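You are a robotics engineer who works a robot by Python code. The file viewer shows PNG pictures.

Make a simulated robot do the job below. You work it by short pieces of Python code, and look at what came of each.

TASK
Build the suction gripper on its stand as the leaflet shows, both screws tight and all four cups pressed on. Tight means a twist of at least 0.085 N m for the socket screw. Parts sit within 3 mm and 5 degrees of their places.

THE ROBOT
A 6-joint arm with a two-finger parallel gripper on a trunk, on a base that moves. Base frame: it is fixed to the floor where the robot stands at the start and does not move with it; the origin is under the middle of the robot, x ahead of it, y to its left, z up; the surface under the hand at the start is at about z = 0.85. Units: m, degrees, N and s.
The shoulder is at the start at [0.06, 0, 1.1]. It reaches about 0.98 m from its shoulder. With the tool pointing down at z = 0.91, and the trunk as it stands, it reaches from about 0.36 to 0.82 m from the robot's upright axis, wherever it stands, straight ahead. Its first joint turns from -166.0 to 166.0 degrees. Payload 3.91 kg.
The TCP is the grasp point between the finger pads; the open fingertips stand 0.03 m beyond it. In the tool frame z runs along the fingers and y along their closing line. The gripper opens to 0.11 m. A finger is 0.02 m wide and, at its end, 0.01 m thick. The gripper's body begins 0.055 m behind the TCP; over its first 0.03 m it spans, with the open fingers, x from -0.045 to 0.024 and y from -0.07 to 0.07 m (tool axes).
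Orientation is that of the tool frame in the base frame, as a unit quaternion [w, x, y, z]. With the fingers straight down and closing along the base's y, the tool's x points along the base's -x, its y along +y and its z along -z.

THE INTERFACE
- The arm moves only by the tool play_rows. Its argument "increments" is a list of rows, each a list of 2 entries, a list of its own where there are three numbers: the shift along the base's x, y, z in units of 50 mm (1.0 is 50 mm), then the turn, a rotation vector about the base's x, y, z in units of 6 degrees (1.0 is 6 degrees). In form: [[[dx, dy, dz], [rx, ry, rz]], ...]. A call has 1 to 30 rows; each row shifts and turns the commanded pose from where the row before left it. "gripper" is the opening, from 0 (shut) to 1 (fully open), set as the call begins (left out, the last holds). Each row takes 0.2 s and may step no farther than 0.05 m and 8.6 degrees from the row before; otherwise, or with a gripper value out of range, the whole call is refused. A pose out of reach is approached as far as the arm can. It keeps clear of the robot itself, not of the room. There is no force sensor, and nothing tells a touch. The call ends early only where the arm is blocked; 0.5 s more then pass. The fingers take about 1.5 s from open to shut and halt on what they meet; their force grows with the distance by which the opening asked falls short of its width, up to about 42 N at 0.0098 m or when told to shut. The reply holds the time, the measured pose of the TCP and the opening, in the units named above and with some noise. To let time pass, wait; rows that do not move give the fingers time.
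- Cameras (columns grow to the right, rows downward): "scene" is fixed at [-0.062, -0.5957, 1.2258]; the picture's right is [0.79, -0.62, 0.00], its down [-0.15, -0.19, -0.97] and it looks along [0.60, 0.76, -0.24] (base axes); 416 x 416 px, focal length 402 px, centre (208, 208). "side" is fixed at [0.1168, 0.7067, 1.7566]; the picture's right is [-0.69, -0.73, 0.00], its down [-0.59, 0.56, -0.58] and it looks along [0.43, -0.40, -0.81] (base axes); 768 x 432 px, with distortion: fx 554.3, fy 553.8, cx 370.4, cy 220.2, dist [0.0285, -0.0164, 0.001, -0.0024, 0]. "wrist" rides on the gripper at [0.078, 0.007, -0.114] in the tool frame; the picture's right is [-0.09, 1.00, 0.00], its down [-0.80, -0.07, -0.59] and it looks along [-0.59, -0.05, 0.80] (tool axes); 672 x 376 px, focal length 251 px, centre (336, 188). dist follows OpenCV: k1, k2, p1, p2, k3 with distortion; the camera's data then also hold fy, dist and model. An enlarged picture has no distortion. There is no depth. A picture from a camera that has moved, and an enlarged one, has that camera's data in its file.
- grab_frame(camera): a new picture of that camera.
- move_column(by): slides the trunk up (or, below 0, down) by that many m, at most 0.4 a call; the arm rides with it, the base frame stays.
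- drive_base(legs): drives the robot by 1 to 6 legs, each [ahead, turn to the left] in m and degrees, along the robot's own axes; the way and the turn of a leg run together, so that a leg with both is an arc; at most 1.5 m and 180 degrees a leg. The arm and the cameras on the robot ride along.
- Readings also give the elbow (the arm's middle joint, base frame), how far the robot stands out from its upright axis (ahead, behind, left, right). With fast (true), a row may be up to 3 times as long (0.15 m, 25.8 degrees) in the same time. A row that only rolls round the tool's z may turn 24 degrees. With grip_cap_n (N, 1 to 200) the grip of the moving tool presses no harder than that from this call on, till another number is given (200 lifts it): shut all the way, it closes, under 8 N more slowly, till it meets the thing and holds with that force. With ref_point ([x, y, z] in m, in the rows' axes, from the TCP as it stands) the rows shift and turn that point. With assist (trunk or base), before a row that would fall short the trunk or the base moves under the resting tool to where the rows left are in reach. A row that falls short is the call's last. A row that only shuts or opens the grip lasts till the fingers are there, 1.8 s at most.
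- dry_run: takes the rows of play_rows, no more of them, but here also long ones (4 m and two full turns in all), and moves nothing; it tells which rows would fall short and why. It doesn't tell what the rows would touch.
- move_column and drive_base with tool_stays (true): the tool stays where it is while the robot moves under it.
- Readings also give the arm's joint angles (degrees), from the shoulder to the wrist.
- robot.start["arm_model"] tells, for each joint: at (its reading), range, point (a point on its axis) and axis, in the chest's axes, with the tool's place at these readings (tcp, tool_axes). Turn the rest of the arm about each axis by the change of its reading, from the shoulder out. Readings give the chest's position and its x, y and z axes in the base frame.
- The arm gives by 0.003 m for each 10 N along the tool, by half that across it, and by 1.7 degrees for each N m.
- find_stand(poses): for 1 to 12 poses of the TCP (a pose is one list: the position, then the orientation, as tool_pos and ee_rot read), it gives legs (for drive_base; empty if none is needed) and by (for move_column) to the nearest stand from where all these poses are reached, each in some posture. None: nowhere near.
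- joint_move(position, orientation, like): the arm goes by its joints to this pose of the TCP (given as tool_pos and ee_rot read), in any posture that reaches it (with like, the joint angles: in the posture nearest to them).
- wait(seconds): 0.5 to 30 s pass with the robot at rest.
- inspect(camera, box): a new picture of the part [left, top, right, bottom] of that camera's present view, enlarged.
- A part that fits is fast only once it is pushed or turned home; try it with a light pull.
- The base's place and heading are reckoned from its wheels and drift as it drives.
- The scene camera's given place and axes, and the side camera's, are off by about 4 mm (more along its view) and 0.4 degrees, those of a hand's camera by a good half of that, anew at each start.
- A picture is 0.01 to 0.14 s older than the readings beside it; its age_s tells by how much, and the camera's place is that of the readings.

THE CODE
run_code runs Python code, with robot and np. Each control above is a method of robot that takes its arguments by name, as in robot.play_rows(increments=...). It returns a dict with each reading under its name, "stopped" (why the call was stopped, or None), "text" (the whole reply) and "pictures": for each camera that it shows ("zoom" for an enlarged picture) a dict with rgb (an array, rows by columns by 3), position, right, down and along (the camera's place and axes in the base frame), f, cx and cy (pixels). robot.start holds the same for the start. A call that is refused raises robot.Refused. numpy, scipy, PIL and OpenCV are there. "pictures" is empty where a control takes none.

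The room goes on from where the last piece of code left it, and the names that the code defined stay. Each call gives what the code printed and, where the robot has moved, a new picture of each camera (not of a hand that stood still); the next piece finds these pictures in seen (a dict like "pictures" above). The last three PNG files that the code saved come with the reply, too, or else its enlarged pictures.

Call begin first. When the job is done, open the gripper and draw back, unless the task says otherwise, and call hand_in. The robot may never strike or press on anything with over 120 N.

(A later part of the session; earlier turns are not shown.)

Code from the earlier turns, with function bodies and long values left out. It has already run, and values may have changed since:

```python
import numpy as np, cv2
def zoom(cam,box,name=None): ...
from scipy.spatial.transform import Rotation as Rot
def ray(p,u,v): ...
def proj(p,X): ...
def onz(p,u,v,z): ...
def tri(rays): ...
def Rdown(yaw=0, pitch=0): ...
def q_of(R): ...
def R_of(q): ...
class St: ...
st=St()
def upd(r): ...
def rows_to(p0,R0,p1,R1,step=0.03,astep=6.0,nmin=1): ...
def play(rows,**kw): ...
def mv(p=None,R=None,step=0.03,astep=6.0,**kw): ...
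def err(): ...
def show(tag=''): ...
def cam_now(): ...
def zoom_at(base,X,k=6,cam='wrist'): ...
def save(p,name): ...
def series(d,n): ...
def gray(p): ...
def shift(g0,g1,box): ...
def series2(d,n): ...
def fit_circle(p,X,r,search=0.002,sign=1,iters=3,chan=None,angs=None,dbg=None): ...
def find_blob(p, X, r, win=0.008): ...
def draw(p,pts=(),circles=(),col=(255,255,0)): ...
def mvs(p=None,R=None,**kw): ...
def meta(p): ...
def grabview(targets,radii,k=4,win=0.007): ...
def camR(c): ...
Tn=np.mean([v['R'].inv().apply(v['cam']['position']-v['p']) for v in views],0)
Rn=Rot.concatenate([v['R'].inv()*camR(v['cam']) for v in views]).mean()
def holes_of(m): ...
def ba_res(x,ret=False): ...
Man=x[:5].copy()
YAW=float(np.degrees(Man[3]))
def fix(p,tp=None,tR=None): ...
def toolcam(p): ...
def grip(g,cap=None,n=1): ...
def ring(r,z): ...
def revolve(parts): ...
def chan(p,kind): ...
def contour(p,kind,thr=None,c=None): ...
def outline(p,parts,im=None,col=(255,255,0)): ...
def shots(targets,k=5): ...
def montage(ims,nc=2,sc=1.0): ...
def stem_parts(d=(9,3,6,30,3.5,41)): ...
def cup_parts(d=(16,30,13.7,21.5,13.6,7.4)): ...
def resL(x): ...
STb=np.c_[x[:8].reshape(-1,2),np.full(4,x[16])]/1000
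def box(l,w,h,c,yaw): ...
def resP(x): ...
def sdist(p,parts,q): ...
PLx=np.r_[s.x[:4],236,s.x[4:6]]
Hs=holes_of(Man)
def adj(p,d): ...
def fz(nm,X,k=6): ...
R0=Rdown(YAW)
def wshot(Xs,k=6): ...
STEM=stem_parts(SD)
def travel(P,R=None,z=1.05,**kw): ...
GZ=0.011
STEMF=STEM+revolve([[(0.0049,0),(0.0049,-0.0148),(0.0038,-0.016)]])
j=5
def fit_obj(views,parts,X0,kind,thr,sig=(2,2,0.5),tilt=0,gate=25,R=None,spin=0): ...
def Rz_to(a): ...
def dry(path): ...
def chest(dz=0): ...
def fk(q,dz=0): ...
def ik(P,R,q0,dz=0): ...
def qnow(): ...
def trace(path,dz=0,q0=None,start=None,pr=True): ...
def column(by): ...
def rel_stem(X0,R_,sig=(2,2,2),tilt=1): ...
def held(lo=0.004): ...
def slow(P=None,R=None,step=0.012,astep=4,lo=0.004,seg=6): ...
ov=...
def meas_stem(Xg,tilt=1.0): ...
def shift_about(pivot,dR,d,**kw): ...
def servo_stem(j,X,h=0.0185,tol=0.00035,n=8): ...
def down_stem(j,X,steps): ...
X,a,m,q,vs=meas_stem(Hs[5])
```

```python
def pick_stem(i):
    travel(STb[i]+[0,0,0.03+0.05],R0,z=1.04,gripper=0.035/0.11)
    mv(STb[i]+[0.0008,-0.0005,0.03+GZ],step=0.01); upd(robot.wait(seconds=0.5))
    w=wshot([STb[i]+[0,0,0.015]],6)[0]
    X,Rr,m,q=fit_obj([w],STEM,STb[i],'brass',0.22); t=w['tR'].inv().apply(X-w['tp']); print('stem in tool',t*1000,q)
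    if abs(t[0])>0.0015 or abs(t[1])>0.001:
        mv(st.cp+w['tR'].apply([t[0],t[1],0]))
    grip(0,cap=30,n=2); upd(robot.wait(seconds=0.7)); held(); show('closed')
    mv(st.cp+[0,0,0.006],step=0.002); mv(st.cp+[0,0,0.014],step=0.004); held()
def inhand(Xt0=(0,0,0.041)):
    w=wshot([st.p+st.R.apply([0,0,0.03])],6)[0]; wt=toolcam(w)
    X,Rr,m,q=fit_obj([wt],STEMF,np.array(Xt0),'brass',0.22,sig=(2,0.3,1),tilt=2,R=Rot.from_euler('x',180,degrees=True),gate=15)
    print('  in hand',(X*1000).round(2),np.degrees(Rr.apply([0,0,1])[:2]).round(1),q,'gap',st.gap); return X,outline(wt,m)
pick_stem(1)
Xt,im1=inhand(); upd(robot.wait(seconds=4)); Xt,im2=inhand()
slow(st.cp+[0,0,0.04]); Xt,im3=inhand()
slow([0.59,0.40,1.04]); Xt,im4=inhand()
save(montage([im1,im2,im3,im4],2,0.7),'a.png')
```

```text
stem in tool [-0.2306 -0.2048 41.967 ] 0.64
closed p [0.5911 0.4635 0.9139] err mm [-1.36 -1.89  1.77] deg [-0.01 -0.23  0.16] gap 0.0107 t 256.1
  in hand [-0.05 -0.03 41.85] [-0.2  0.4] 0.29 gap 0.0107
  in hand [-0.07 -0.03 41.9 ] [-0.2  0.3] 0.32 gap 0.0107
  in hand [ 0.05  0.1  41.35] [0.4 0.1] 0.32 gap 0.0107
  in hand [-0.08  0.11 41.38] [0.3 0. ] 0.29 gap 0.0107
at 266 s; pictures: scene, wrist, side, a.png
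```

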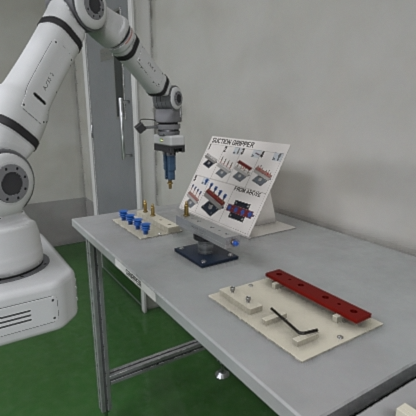

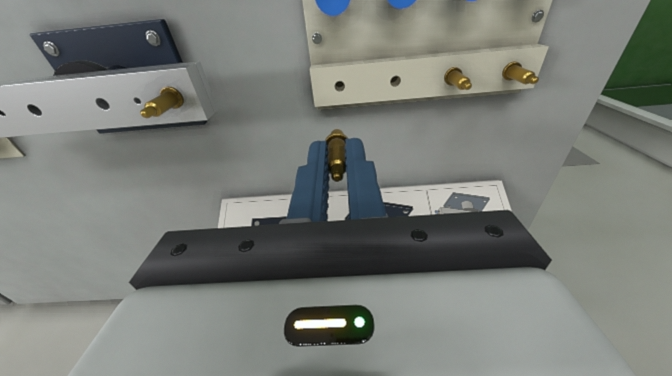

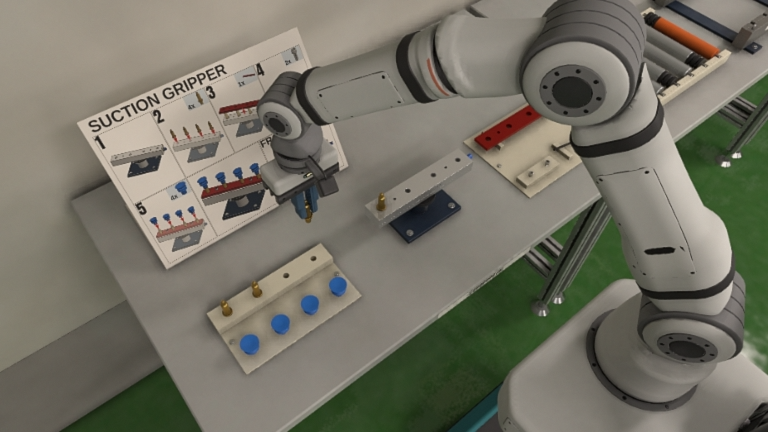

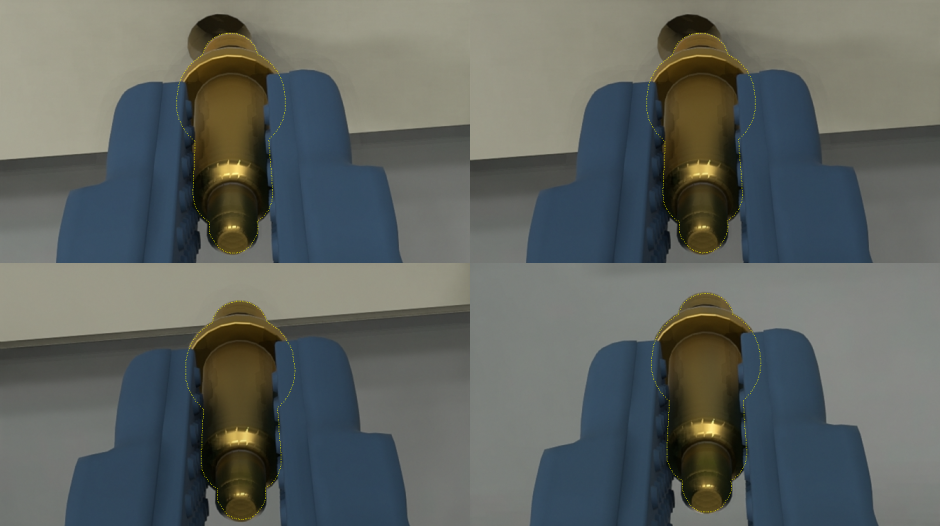

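```python
def servo(meas,target,tol=0.0005,n=7,ztol=0.0015):
    """meas() gives the true place of the held point; keep a running mean of its offset from the command"""
    offs=[]
    for k in range(n):
        upd(robot.wait(seconds=0.5)); held(0.002)
        P=meas(); e=P-target; print('  err mm',(e*1000).round(2))
        offs.append(P-st.cp); st.off=np.mean(offs,0)
        if np.linalg.norm(e[:2])<tol and abs(e[2])<ztol and (k>0 or np.linalg.norm(e[:2])<0.7*tol): return P
        if k<n-1:
            goal=target-st.off
            if np.linalg.norm(goal-st.cp)<0.0008: mv(goal+[0,0,0.0015])
            mv(goal,step=0.003)
    return P
def place_stem(j,Xt):
    global X,vs,m
    tgt=Hs[j]+[0,0,0.019]
    slow([st.cp[0],st.cp[1],1.055]); P=tgt-R0.apply(Xt); slow([P[0],P[1],1.055],step=0.015); slow(P+[0,0,0.001])
    def meas():
        global X,vs,m
        X,a,m,q,vs=meas_stem(st.p+R0.apply(Xt),tilt=0.5); return X-a*0.015
    servo(meas,tgt-[0,0,0.015])
    return X
X=place_stem(3,Xt)
save(montage([ov(p,m,[(Hs[3],0.0053)]) for p in vs]),'a.png')
```

```text
err mm [-1.41  0.75  0.92]
  err mm [0.25 1.35 0.16]
  err mm [-0.03  0.58 -0.01]
  err mm [0.41 0.62 0.29]
  err mm [ 0.12 -0.15  0.57]
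at 279 s; pictures: scene, wrist, side, a.png
```

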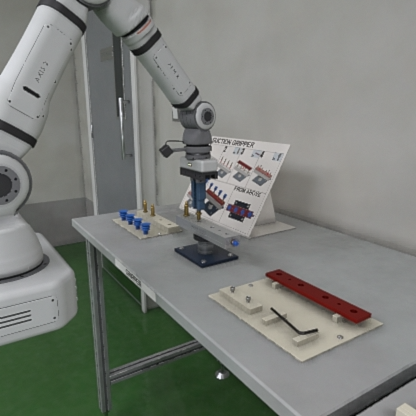

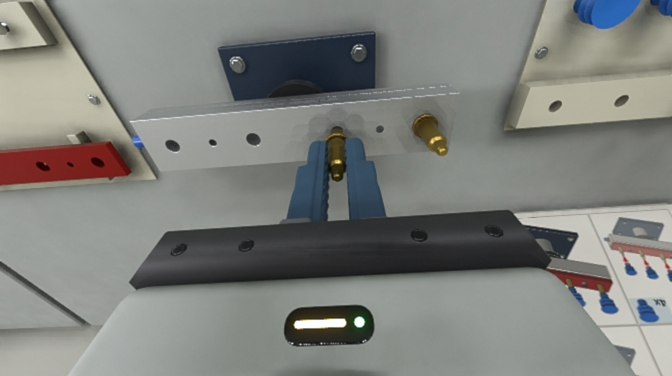

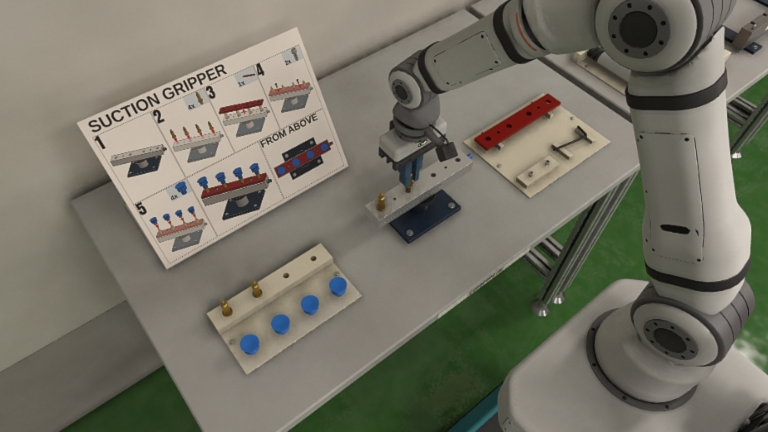

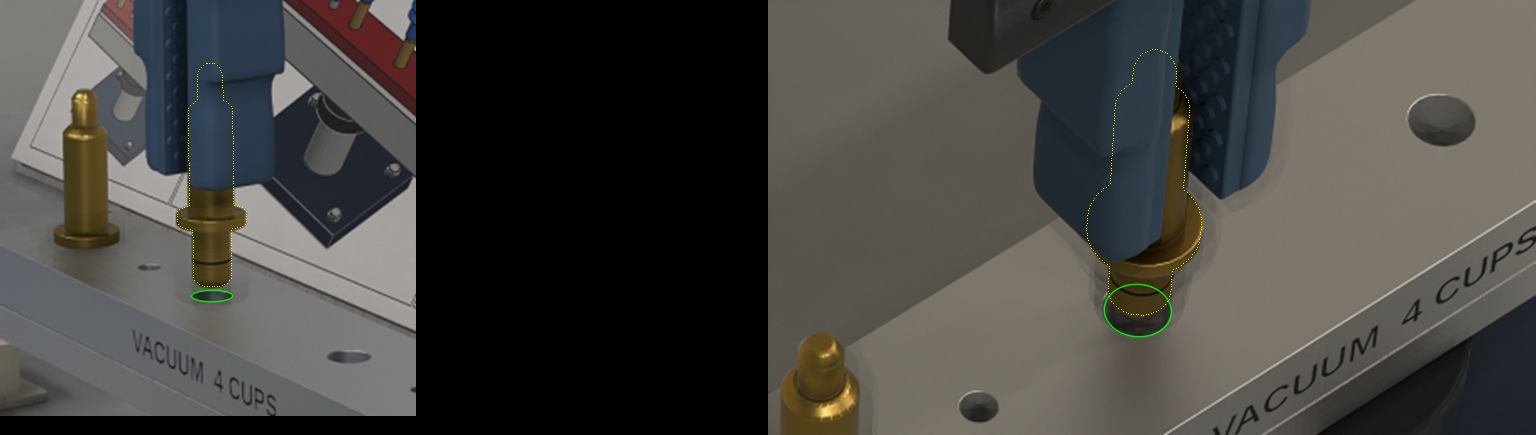

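```python
def seat_stem(j,X):
    z0=X[2]-Hs[j][2]
    X,a,m,vs=down_stem(j,X,[4,3])
    if X[2]-Hs[j][2]>z0-0.0055: raise RuntimeError('not entering')
    rem=(X[2]-Hs[j][2])*1000
    X,a,m,vs=down_stem(j,X,[round(rem-3,1),4.5])
    if X[2]-Hs[j][2]>0.0008: raise RuntimeError('not seated')
    mv(st.cp+[0,0,0.001]); grip(0.03,n=2); upd(robot.wait(seconds=0.5))
    mv(st.cp+[0,0,0.075],step=0.015)
    X,a,m,q,vs=meas_stem(Hs[j]); print('placed',(X-Hs[j])*1000,a,q)
    return vs,m
vs,m=seat_stem(3,X)
pick_stem(2); slow(st.cp+[0,0,0.04]); Xt,im=inhand()
X=place_stem(2,Xt)
save(montage([ov(p,m,[(Hs[2],0.0053)]) for p in vs]),'a.png')
```

```text
dz 4 collar-hole [ 0.52  0.21 15.01] axis [0.1 1.1] 0.61 err [-0.6  0.8  1.3]
 dz 3 collar-hole [ 0.32  0.39 12.88] axis [0.  1.1] 0.57 err [-1.1  2.6  0.9]
 dz 9.9 collar-hole [0.39 0.12 1.95] axis [0.4 0.9] 0.68 err [-1.3  2.1  1.2]
 dz 4.5 collar-hole [0.57 0.33 0.29] axis [0.3 0.8] 0.68 err [-1.1  1.8  3.1]
placed [0.3062 0.4578 0.3155] [-0.0027 -0.0004  1.    ] 0.75
stem in tool [-0.8998 -1.9351 41.8275] 0.59
closed p [0.5986 0.5254 0.9132] err mm [-0.97  2.32  1.08] deg [0.23 0.1  0.04] gap 0.0103 t 298.0
  in hand [ 0.64  0.04 41.46] [0.6 0.5] 0.36 gap 0.0103
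  err mm [-2.41  0.69  2.95]
  err mm [-0.66  0.89 -0.43]
  err mm [-0.3   0.92 -0.91]
  err mm [-0.38  0.14  0.03]
at 317 s; pictures: scene, wrist, side, a.png
```

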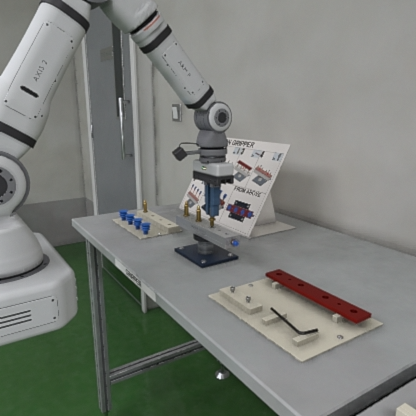

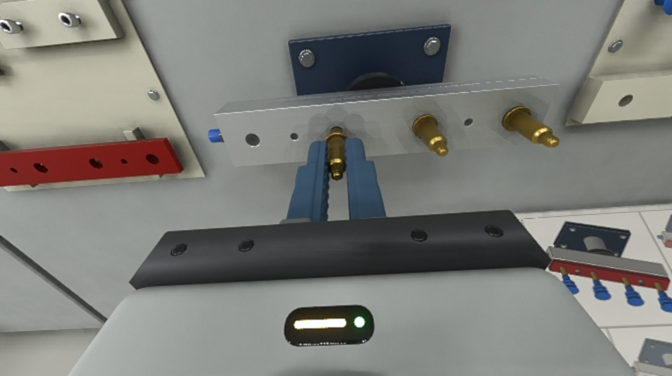

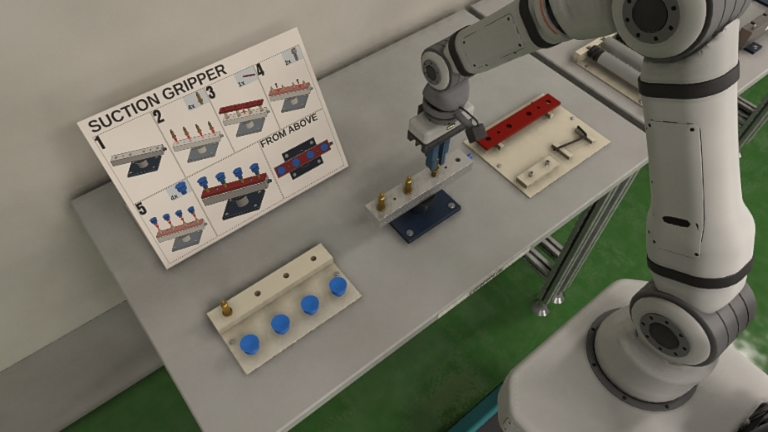

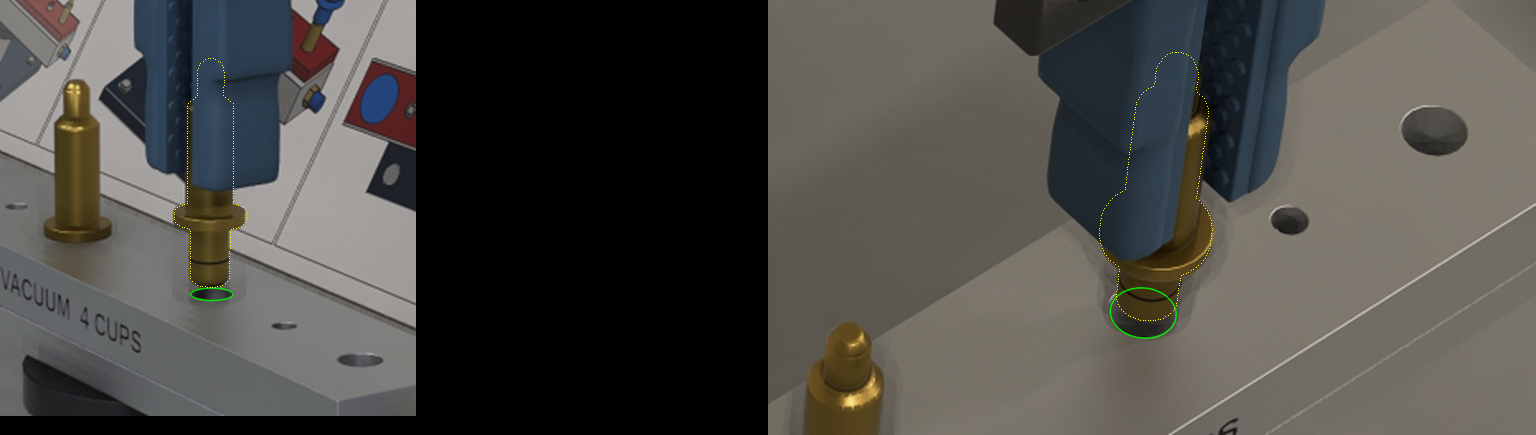

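```python
vs,m=seat_stem(2,X)
pick_stem(3); slow(st.cp+[0,0,0.04]); Xt,im=inhand()
X=place_stem(0,Xt)
save(montage([ov(p,m,[(Hs[0],0.0053)]) for p in vs]),'a.png')
```

```text
dz 4 collar-hole [ 0.22  0.19 15.22] axis [ 0.2 -0.1] 0.55 err [-3.5  2.4  1.5]
 dz 3 collar-hole [-0.05  0.38 12.1 ] axis [-0.  0.] 0.56 err [-2.9  0.7  0.5]
 dz 9.1 collar-hole [ 0.15 -0.13  2.96] axis [0.2 0.1] 0.59 err [-3.7  0.8  2.1]
 dz 4.5 collar-hole [-0.06  0.38  0.23] axis [ 0.1 -0.1] 0.61 err [-2.5  1.   4.5]
placed [-0.1235  0.452   0.3212] [-0.003  -0.0004  1.    ] 0.75
stem in tool [-1.9187 -0.8751 42.9682] 0.69
closed p [0.6044 0.5847 0.9143] err mm [-2.7   1.    2.18] deg [0.12 0.11 0.04] gap 0.0104 t 336.2
  in hand [-0.02  0.09 41.94] [0.7 0.2] 0.37 gap 0.0104
  err mm [-4.68 -1.04  3.19]
  err mm [1.1  1.09 0.07]
  err mm [-0.24  0.53 -0.37]
  err mm [ 0.73 -0.1   0.3 ]
  err mm [-0.4  -0.34 -0.42]
  err mm [ 0.33 -0.36 -0.17]
at 359 s; pictures: scene, wrist, side, a.png
```

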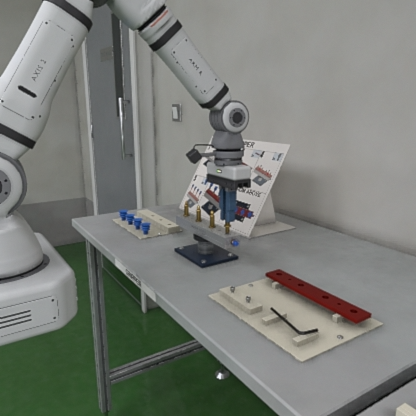

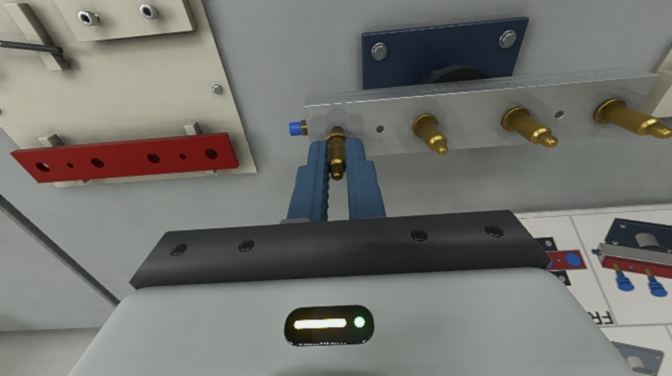

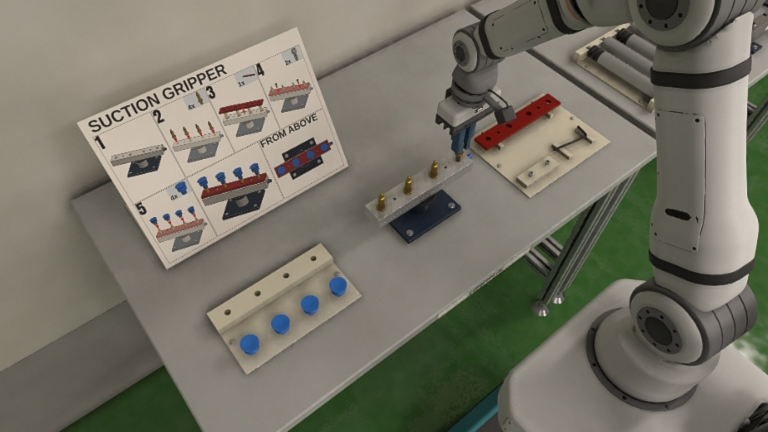

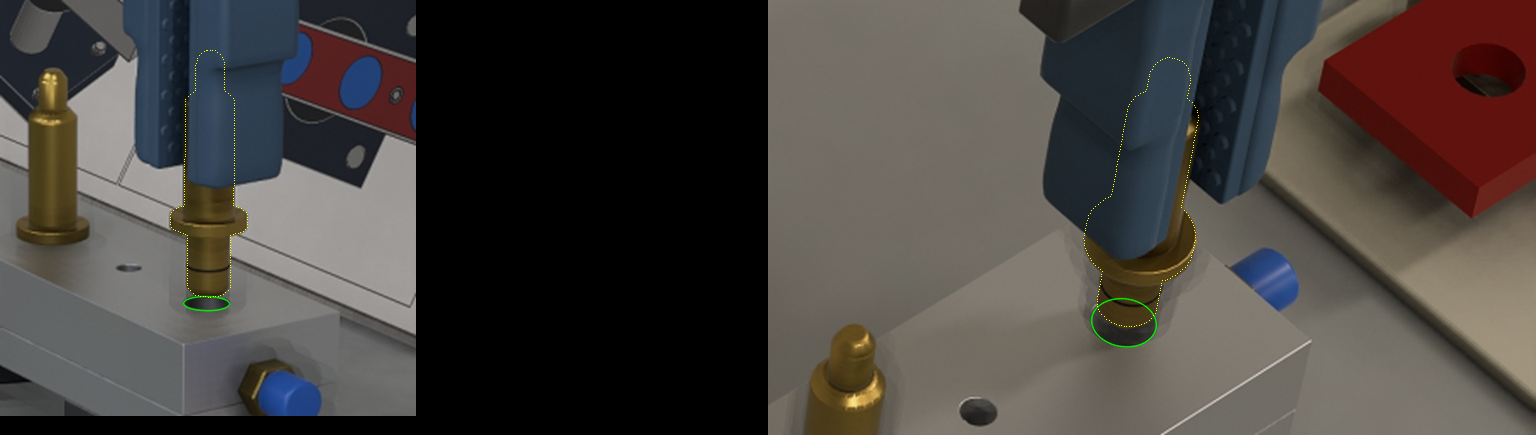

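```python
vs,m=seat_stem(0,X)
def sync(n=3):
    """in free air: shift the tracked aim onto the readings"""
    es=[];as_=[]
    for k in range(n):
        mv(st.cp+[0,0,0.003 if k%2==0 else -0.003])
        c=cam_now(); Rc=camR(c)*Rn.inv()
        es+=[st.p-st.cp,c['position']-Rc.apply(Tn)-st.cp]; as_.append((Rc*st.cR.inv()).as_rotvec())
    e=np.mean(es,0); a=np.mean(as_,0); st.cp=st.cp+e; st.cR=Rot.from_rotvec(a)*st.cR
    print('sync',(e*1000).round(1),np.degrees(a).round(2))
sync()
SP={}
for j in (0,2,3,5):
    X,a,m,q,vs=meas_stem(Hs[j]); SP[j]=X; print(j,((X-Hs[j])*1000).round(2),a,q)
PC=PLx[:3]/1000
Ra=Rdown(YAW+90); Rb=Rdown(YAW-90)
for R_ in (Ra,Rb):
    trace([(PC+[0,0,0.1],R_),(PC+[0,0,0.02],R_),(Man[:3]+[0,0,0.1],R_)])
```

```text
dz 4 collar-hole [ 0.78 -0.42 15.07] axis [-0.1  0.4] 0.59 err [-3.5 -0.5  4.3]
 dz 3 collar-hole [ 0.68 -0.41 11.13] axis [-0.2  0.7] 0.58 err [-3.6 -0.3  2.1]
 dz 8.1 collar-hole [ 0.57 -0.49  3.17] axis [0.  0.4] 0.64 err [-4.1 -1.4  2.6]
 dz 4.5 collar-hole [ 0.57 -0.46  0.34] axis [0.2 0.3] 0.68 err [-4.  -2.1  4.7]
placed [-0.0789  0.1647  0.3527] [-0.0033 -0.0014  1.    ] 0.79
sync [-3.6 -0.3  2.6] [0.14 0.05 0.11]
0 [-0.08  0.15  0.34] [-0.0034 -0.001   1.    ] 0.79
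2 [-0.13  0.45  0.33] [-0.003  -0.0006  1.    ] 0.73
3 [0.31 0.45 0.32] [-0.003 -0.     1.   ] 0.73
5 [0.   0.46 0.31] [-0.0036 -0.0006  1.    ] 0.73
   [ 0.544 -0.163  0.974] [  30.   39.   92.    0.   50. -119.] margin 37 min|j5| 48 
   [ 0.544 -0.163  0.894] [  30.   46.   93.    0.   41. -119.] margin 37 min|j5| 41 
   [0.539 0.17  1.035] [ -4.  20. 112.  -0.  47. -85.] margin 34 min|j5| 40 
   [ 0.544 -0.163  0.974] [30. 39. 92.  0. 50. 61.] margin 37 min|j5| 48 
   [ 0.544 -0.163  0.894] [30. 46. 93.  0. 41. 61.] margin 37 min|j5| 41 
   [0.539 0.17  1.035] [ -4.  20. 112.  -0.  47.  95.] margin 34 min|j5| 40
at 372 s; pictures: scene, wrist, side, 864_zoom.png, 865_zoom.png, 866_zoom.png
```

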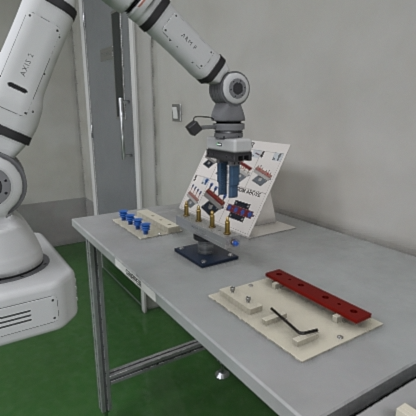

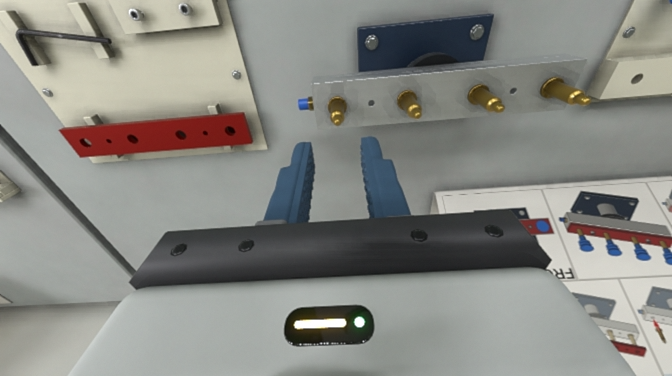

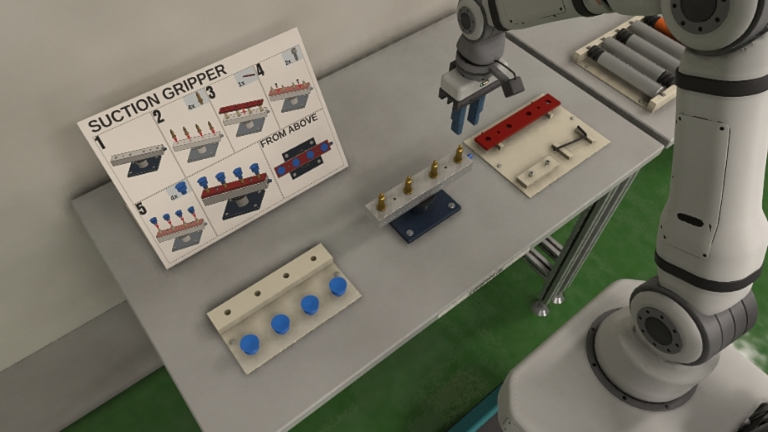

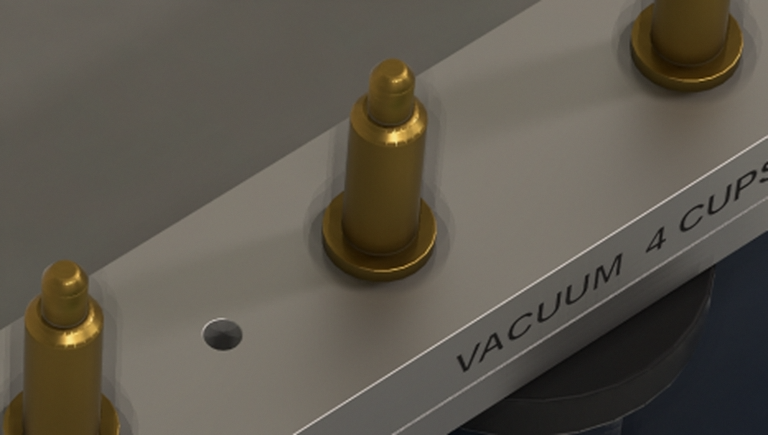

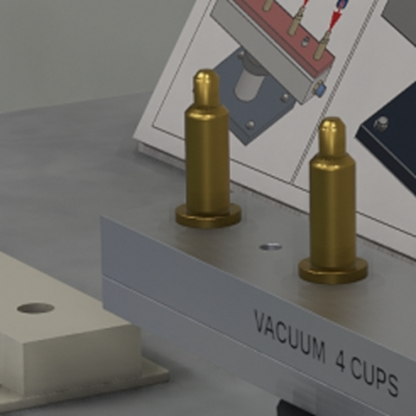

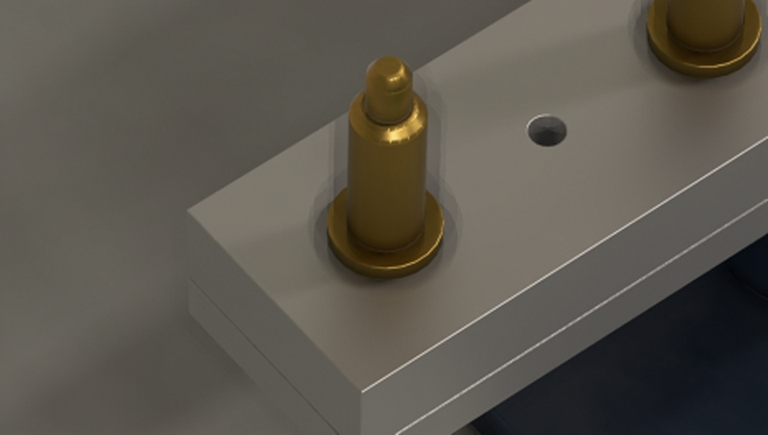

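```python
PLATE=[box(.236,.040,.008,np.zeros(3),0)]
RP=Rot.from_euler('z',PLx[3],degrees=True)
travel(PC+[0,0,0.06],Ra,z=1.05,gripper=0.062/0.11); sync(2)
mv(PC+[0,0,0.0205],Ra,step=0.01); upd(robot.wait(seconds=0.5)); show()
def redq(p):
    return contour(p,'red',0.15)
vs=wshot([PC,PC+RP.apply([0,-0.06,0])],3)
X,Rr,m,q=fit_obj(vs,PLATE,PC,'red',0.15,sig=(2,1,0.5),tilt=0.1,spin=0.5,R=RP,gate=15)
print('plate in tool',vs[0]['tR'].inv().apply(X-vs[0]['tp'])*1000,(Rr*RP.inv()).as_rotvec(degrees=True),q)
save(montage([outline(p,m) for p in vs]+[fz('scene',PC,5)['rgb']]),'a.png')
```

```text
sync [-0.9 -2.1  0.4] [ 0.07 -0.06 -0.08]
 p [ 0.5418 -0.1615  0.8944] err mm [-2.07  1.04 -0.42] deg [ 0.08 -0.09 -0.05] gap 0.0616 t 378.8
plate in tool [ 0.7699 -0.8746 19.6415] [-0.0285  0.0019  0.0416] 0.99
at 379 s; pictures: scene, wrist, side, a.png
```

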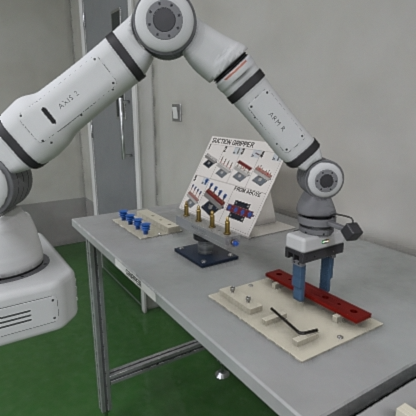

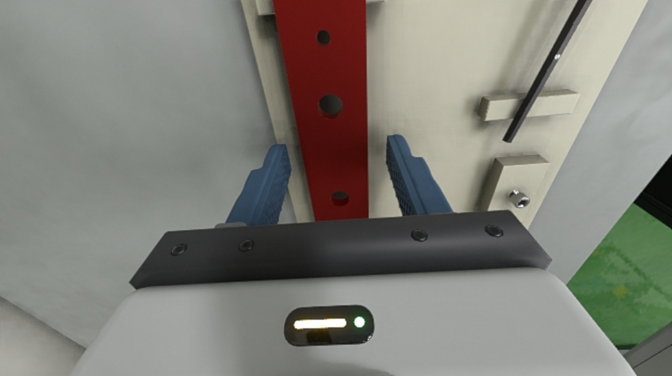

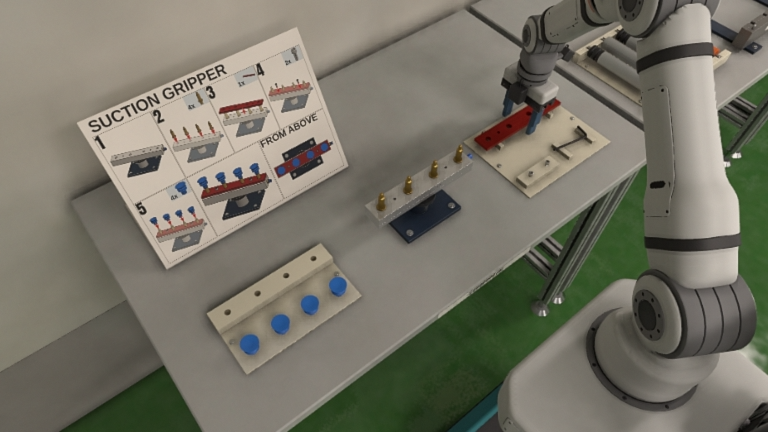

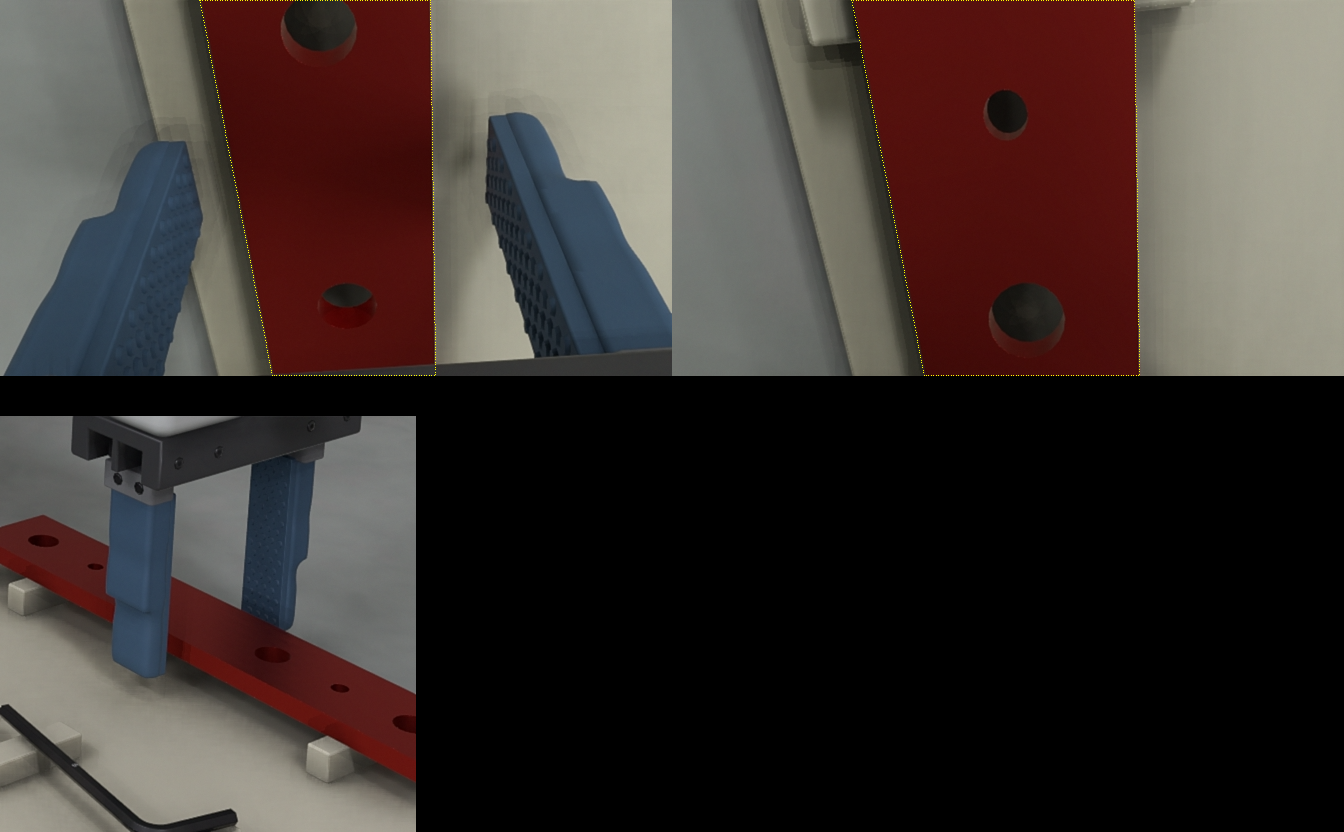

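```python
mv(st.cp+[0.0008,-0.0007,0.0011])
grip(0,cap=40,n=2); upd(robot.wait(seconds=0.7)); held(0.03); show('closed')
mv(st.cp+[0,0,0.008],step=0.002); slow(st.cp+[0,0,0.03],lo=0.03); show()
def meas_plate(Xg,Rg=None):
    Rg=RP if Rg is None else Rg
    vs=[fz('scene',Xg,4.5),fz('side',Xg,4.5)]
    X,Rr,m,q=fit_obj(vs,PLATE,Xg,'red',[0.2,0.25],sig=(4,4,4),tilt=2,spin=2,R=Rg,gate=12)
    X,Rr,m,q=fit_obj(vs,PLATE,X,'red',[0.2,0.25],sig=(4,4,4),tilt=2,spin=2,R=Rr,gate=3)
    return X,Rr,m,q,vs
X,Rr,m,q,vs=meas_plate(st.p-[0,0,0.0205]); print((X-st.p)*1000,(Rr*RP.inv()).as_rotvec(degrees=True),q)
slow([st.cp[0],st.cp[1],1.025],lo=0.03)
slow([Man[0],Man[1],1.025],lo=0.03); upd(robot.wait(seconds=0.5)); show()
X,Rr,m,q,vs=meas_plate(st.p-[0,0,0.0205]); print((X-st.p)*1000,(X-Man[:3])*1000,(Rr*RP.inv()).as_rotvec(degrees=True),q)
save(montage([outline(p,m) for p in vs]),'a.png')
```

```text
closed p [ 0.5441 -0.163   0.8958] err mm [-0.57  0.24 -0.12] deg [ 0.    0.   -0.05] gap 0.0392 t 381.2
 p [ 0.5448 -0.1631  0.9343] err mm [0.13 0.14 0.38] deg [ 0.16 -0.01 -0.05] gap 0.0392 t 383.6
[  0.7425  -0.1139 -20.7759] [ 0.0641  0.9534 -0.0029] 0.97
 p [0.538  0.1726 1.0269] err mm [-1.14  3.06  1.9 ] deg [ 0.16 -0.01 -0.05] gap 0.0392 t 393.0
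[  1.1941  -1.7697 -22.681 ] [ 0.0547  1.2918 68.919 ] [ 0.2442  1.6301 -0.0231] 0.89
at 393 s; pictures: scene, wrist, side, a.png
```

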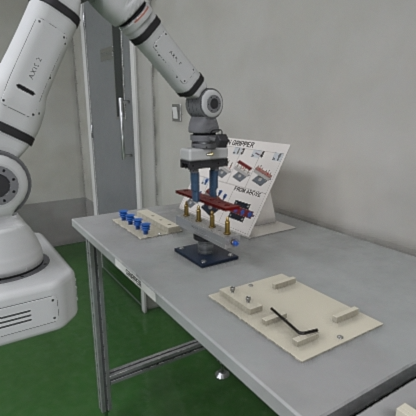

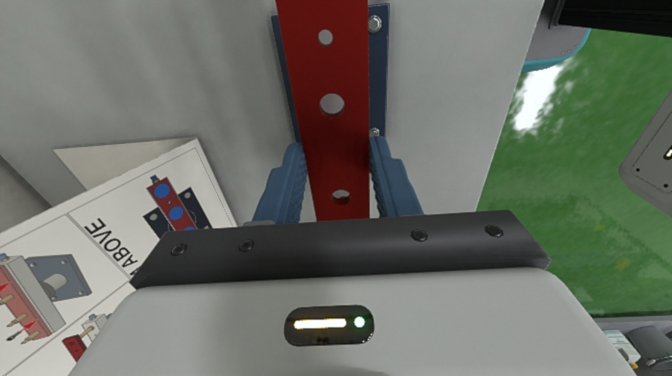

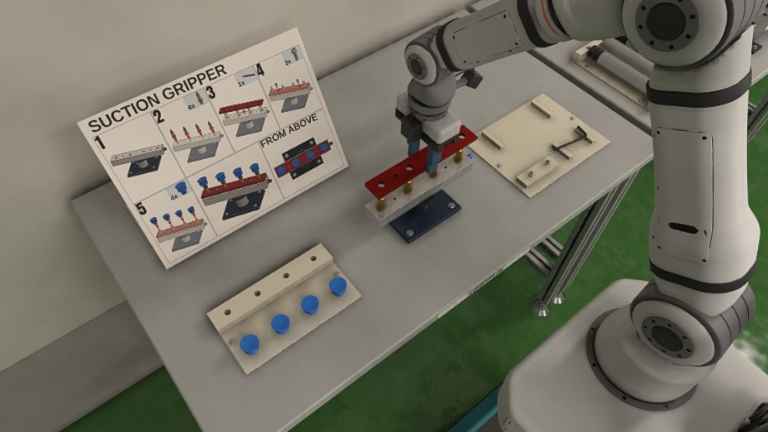

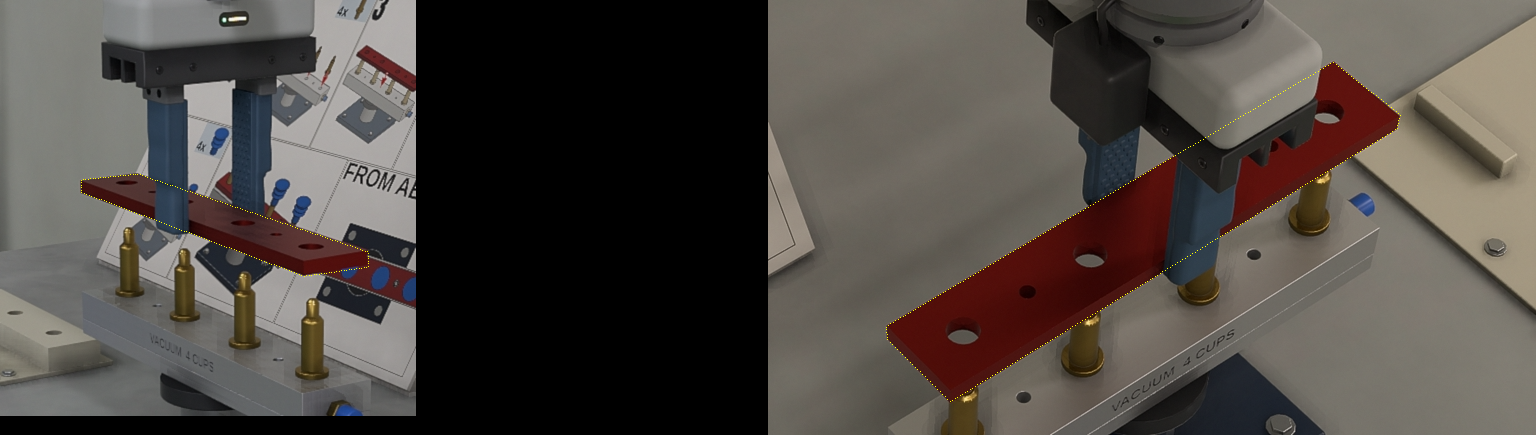

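```python
RM=Rot.from_euler('z',YAW,degrees=True)
def measP():
    global X,Rr,m,vs
    X,Rr,m,q,vs=meas_plate(st.p+[0.001,-0.001,-0.0215]); print('   rot',(Rr*RM.inv()).as_rotvec(degrees=True).round(2),q); return X
mv(st.cp+[0,-0.001,-0.015],step=0.004)
servo(measP,Man[:3]+[0,0.0003,0.053],tol=0.0008,n=4)
mv(st.cp+[0,0,-0.0105],step=0.002)
servo(measP,Man[:3]+[0,0.0003,0.042],tol=0.0005,n=6,ztol=0.001)
w=wshot([Hs[2]+[0,0,0.04]],6)[0]
save(montage([outline(p,m) for p in vs]+[w['rgb'],fz('side',Hs[5]+[0,0,0.04],12)['rgb']]),'a.png')
```

```text
rot [-0.14  1.56 -0.26] 0.88
  err mm [-0.11 -0.78  0.67]
   rot [-0.2   1.57 -0.32] 0.87
  err mm [-0.13  0.58 -0.19]
   rot [-0.19  1.4  -0.27] 0.88
  err mm [0.5  0.09 0.57]
   rot [-0.19  1.32 -0.27] 0.88
  err mm [ 0.79  0.12 -0.21]
   rot [-0.22  1.36 -0.3 ] 0.89
  err mm [-0.2  -0.03 -0.  ]
at 401 s; pictures: scene, wrist, side, a.png
```

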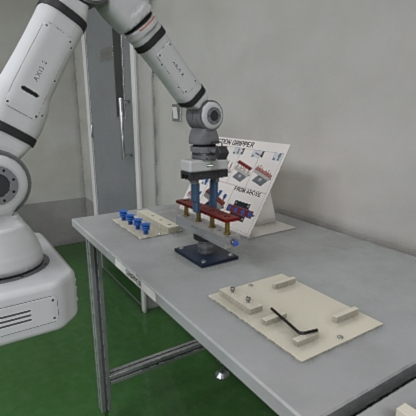

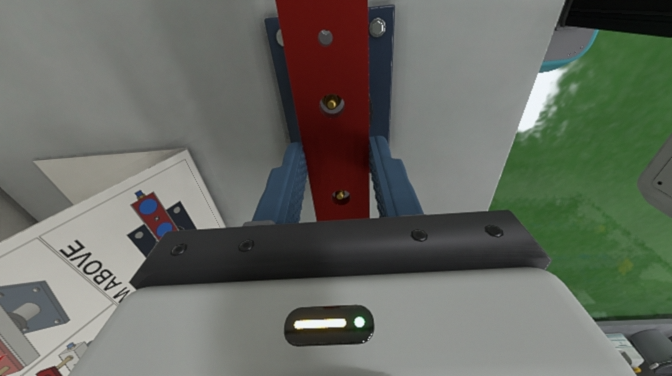

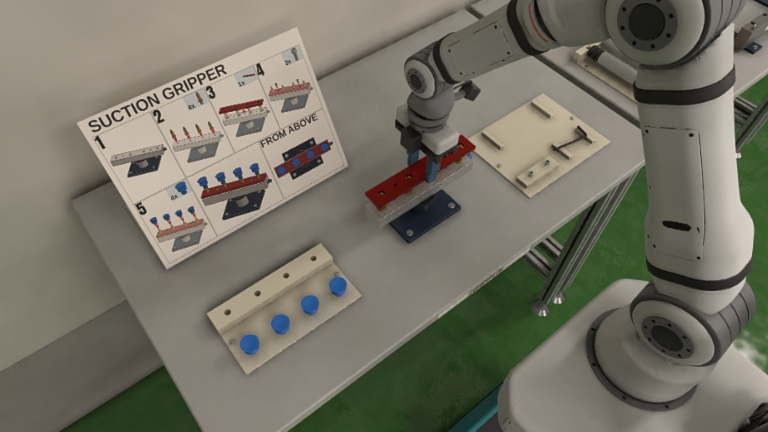

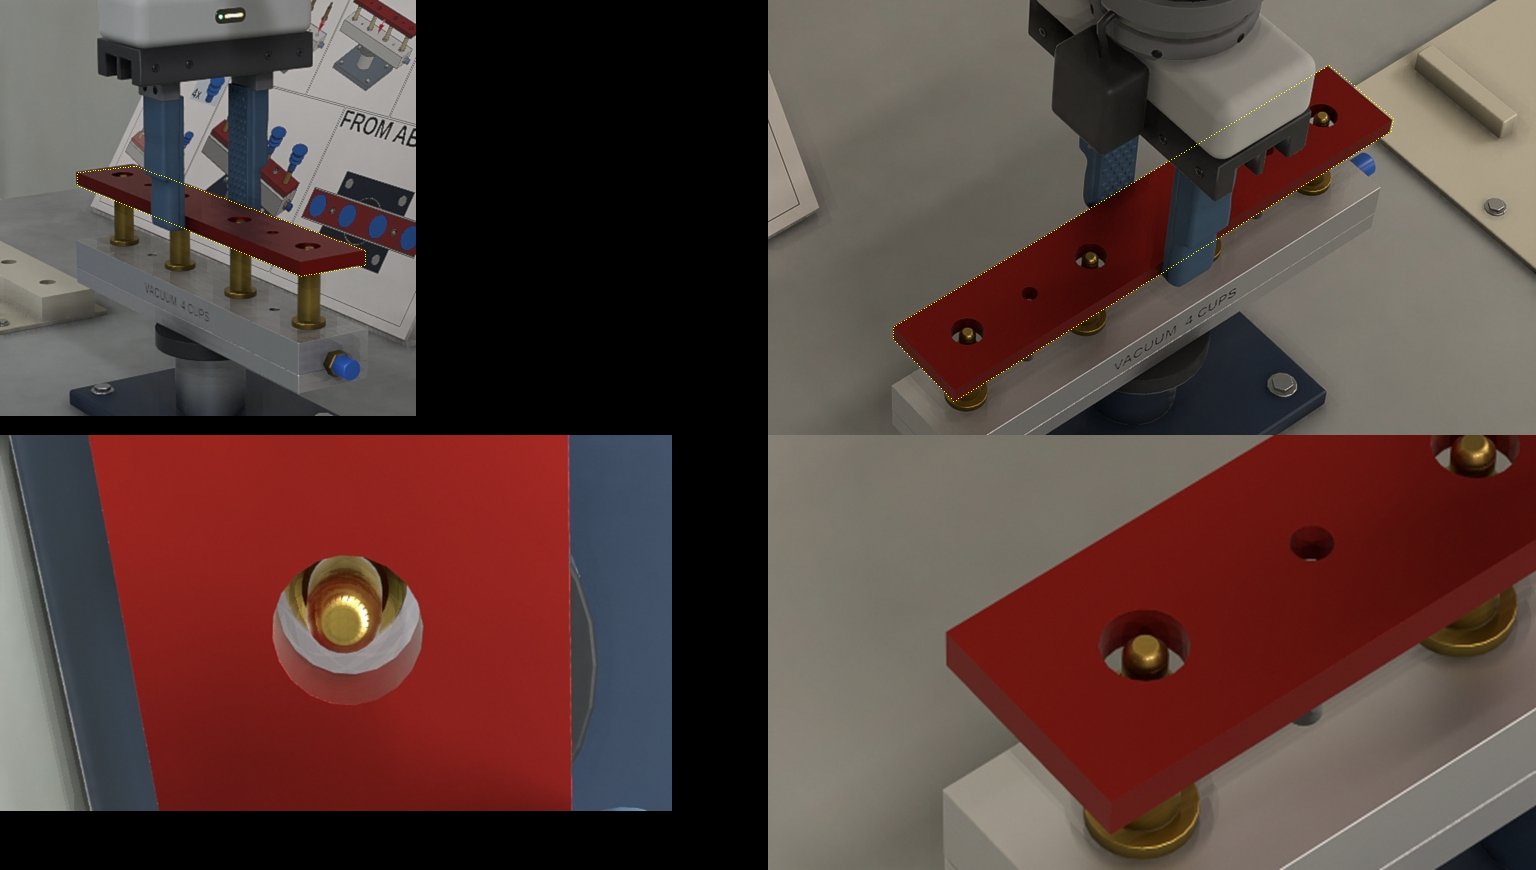

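```python
mv(None,Rot.from_rotvec(np.radians([0.1,0,0.2]))*st.cR)
for dz in (4,4,8,8,5):
    z0=X[2]; mv(st.cp+[0,0,-dz/1000],step=0.002); upd(robot.wait(seconds=0.5)); measP(); print(dz,((X-Man[:3])*1000).round(2),err()[0].round(1))
    if z0-X[2]<dz/1000-0.002: print('jam?'); break
w=wshot([Hs[1]+[0,0,0.011]],6)[0]
save(montage([outline(p,m) for p in vs]+[w['rgb']]),'a.png')
```

```text
rot [-0.16  1.4  -0.26] 0.89
4 [-0.78  0.08 38.66] [-0.4  0.9  0.3]
   rot [-0.25  1.27 -0.3 ] 0.89
4 [-0.61  1.46 34.21] [0.  2.9 0.9]
   rot [ 0.03  1.33 -0.14] 0.9
8 [-0.31  0.17 25.31] [0.4 2.  0.4]
   rot [-0.06  1.28 -0.13] 0.9
8 [-0.6   0.96 17.88] [-0.9  2.4 -1. ]
   rot [ 0.01  1.36 -0.17] 0.92
5 [-0.1   1.   13.11] [0.1 1.8 1.2]
at 408 s; pictures: scene, wrist, side, a.png
```

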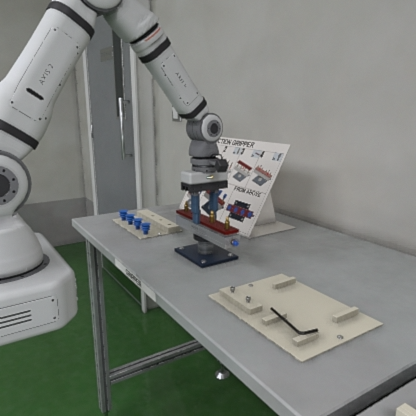

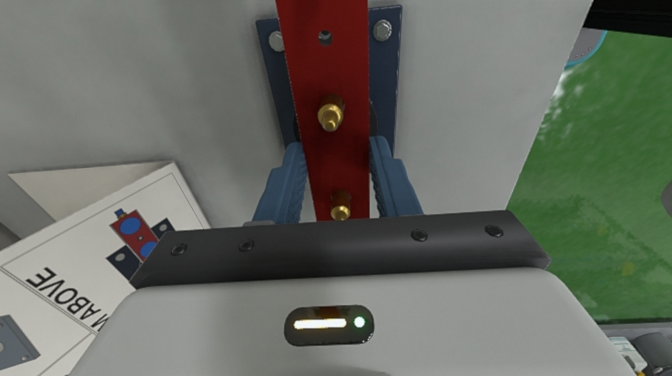

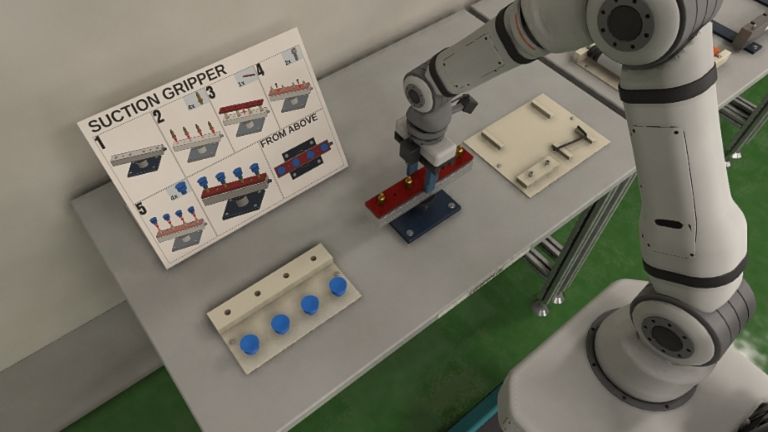

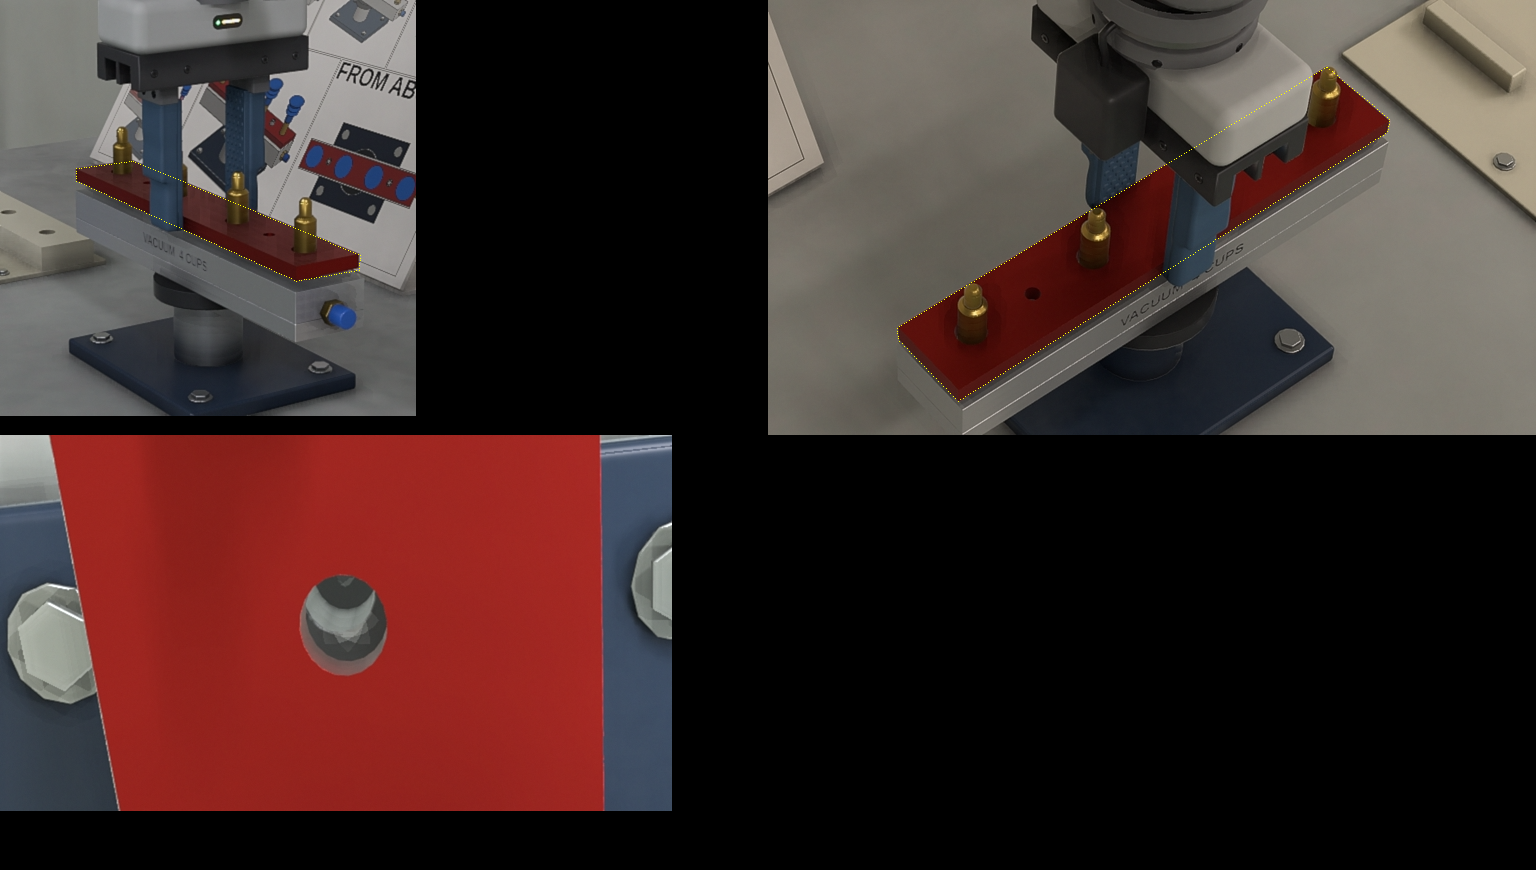

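```python
servo(measP,Man[:3]+[0,0.0,0.0122],tol=0.0003,n=10,ztol=0.0009)
r=upd(robot.move_column(by=-0.0015)); st.cp=st.cp+[0,0,-0.0015]; upd(robot.wait(seconds=0.5)); measP(); print(((X-Man[:3])*1000).round(2))
w=wshot([Hs[1]+[0,0,0.011]],6)[0]
save(montage([outline(p,m) for p in vs]+[w['rgb']]),'a.png')
```

```text
rot [-0.    1.35 -0.18] 0.91
  err mm [-0.04  1.06  0.98]
   rot [-0.02  1.35 -0.18] 0.93
  err mm [-0.71  0.07 -0.24]
   rot [-0.03  1.33 -0.19] 0.92
  err mm [-0.21  0.16  0.04]
   rot [-0.05  1.4  -0.19] 0.93
[-0.32 -0.22 10.38]
at 412 s; pictures: scene, wrist, side, a.png
```

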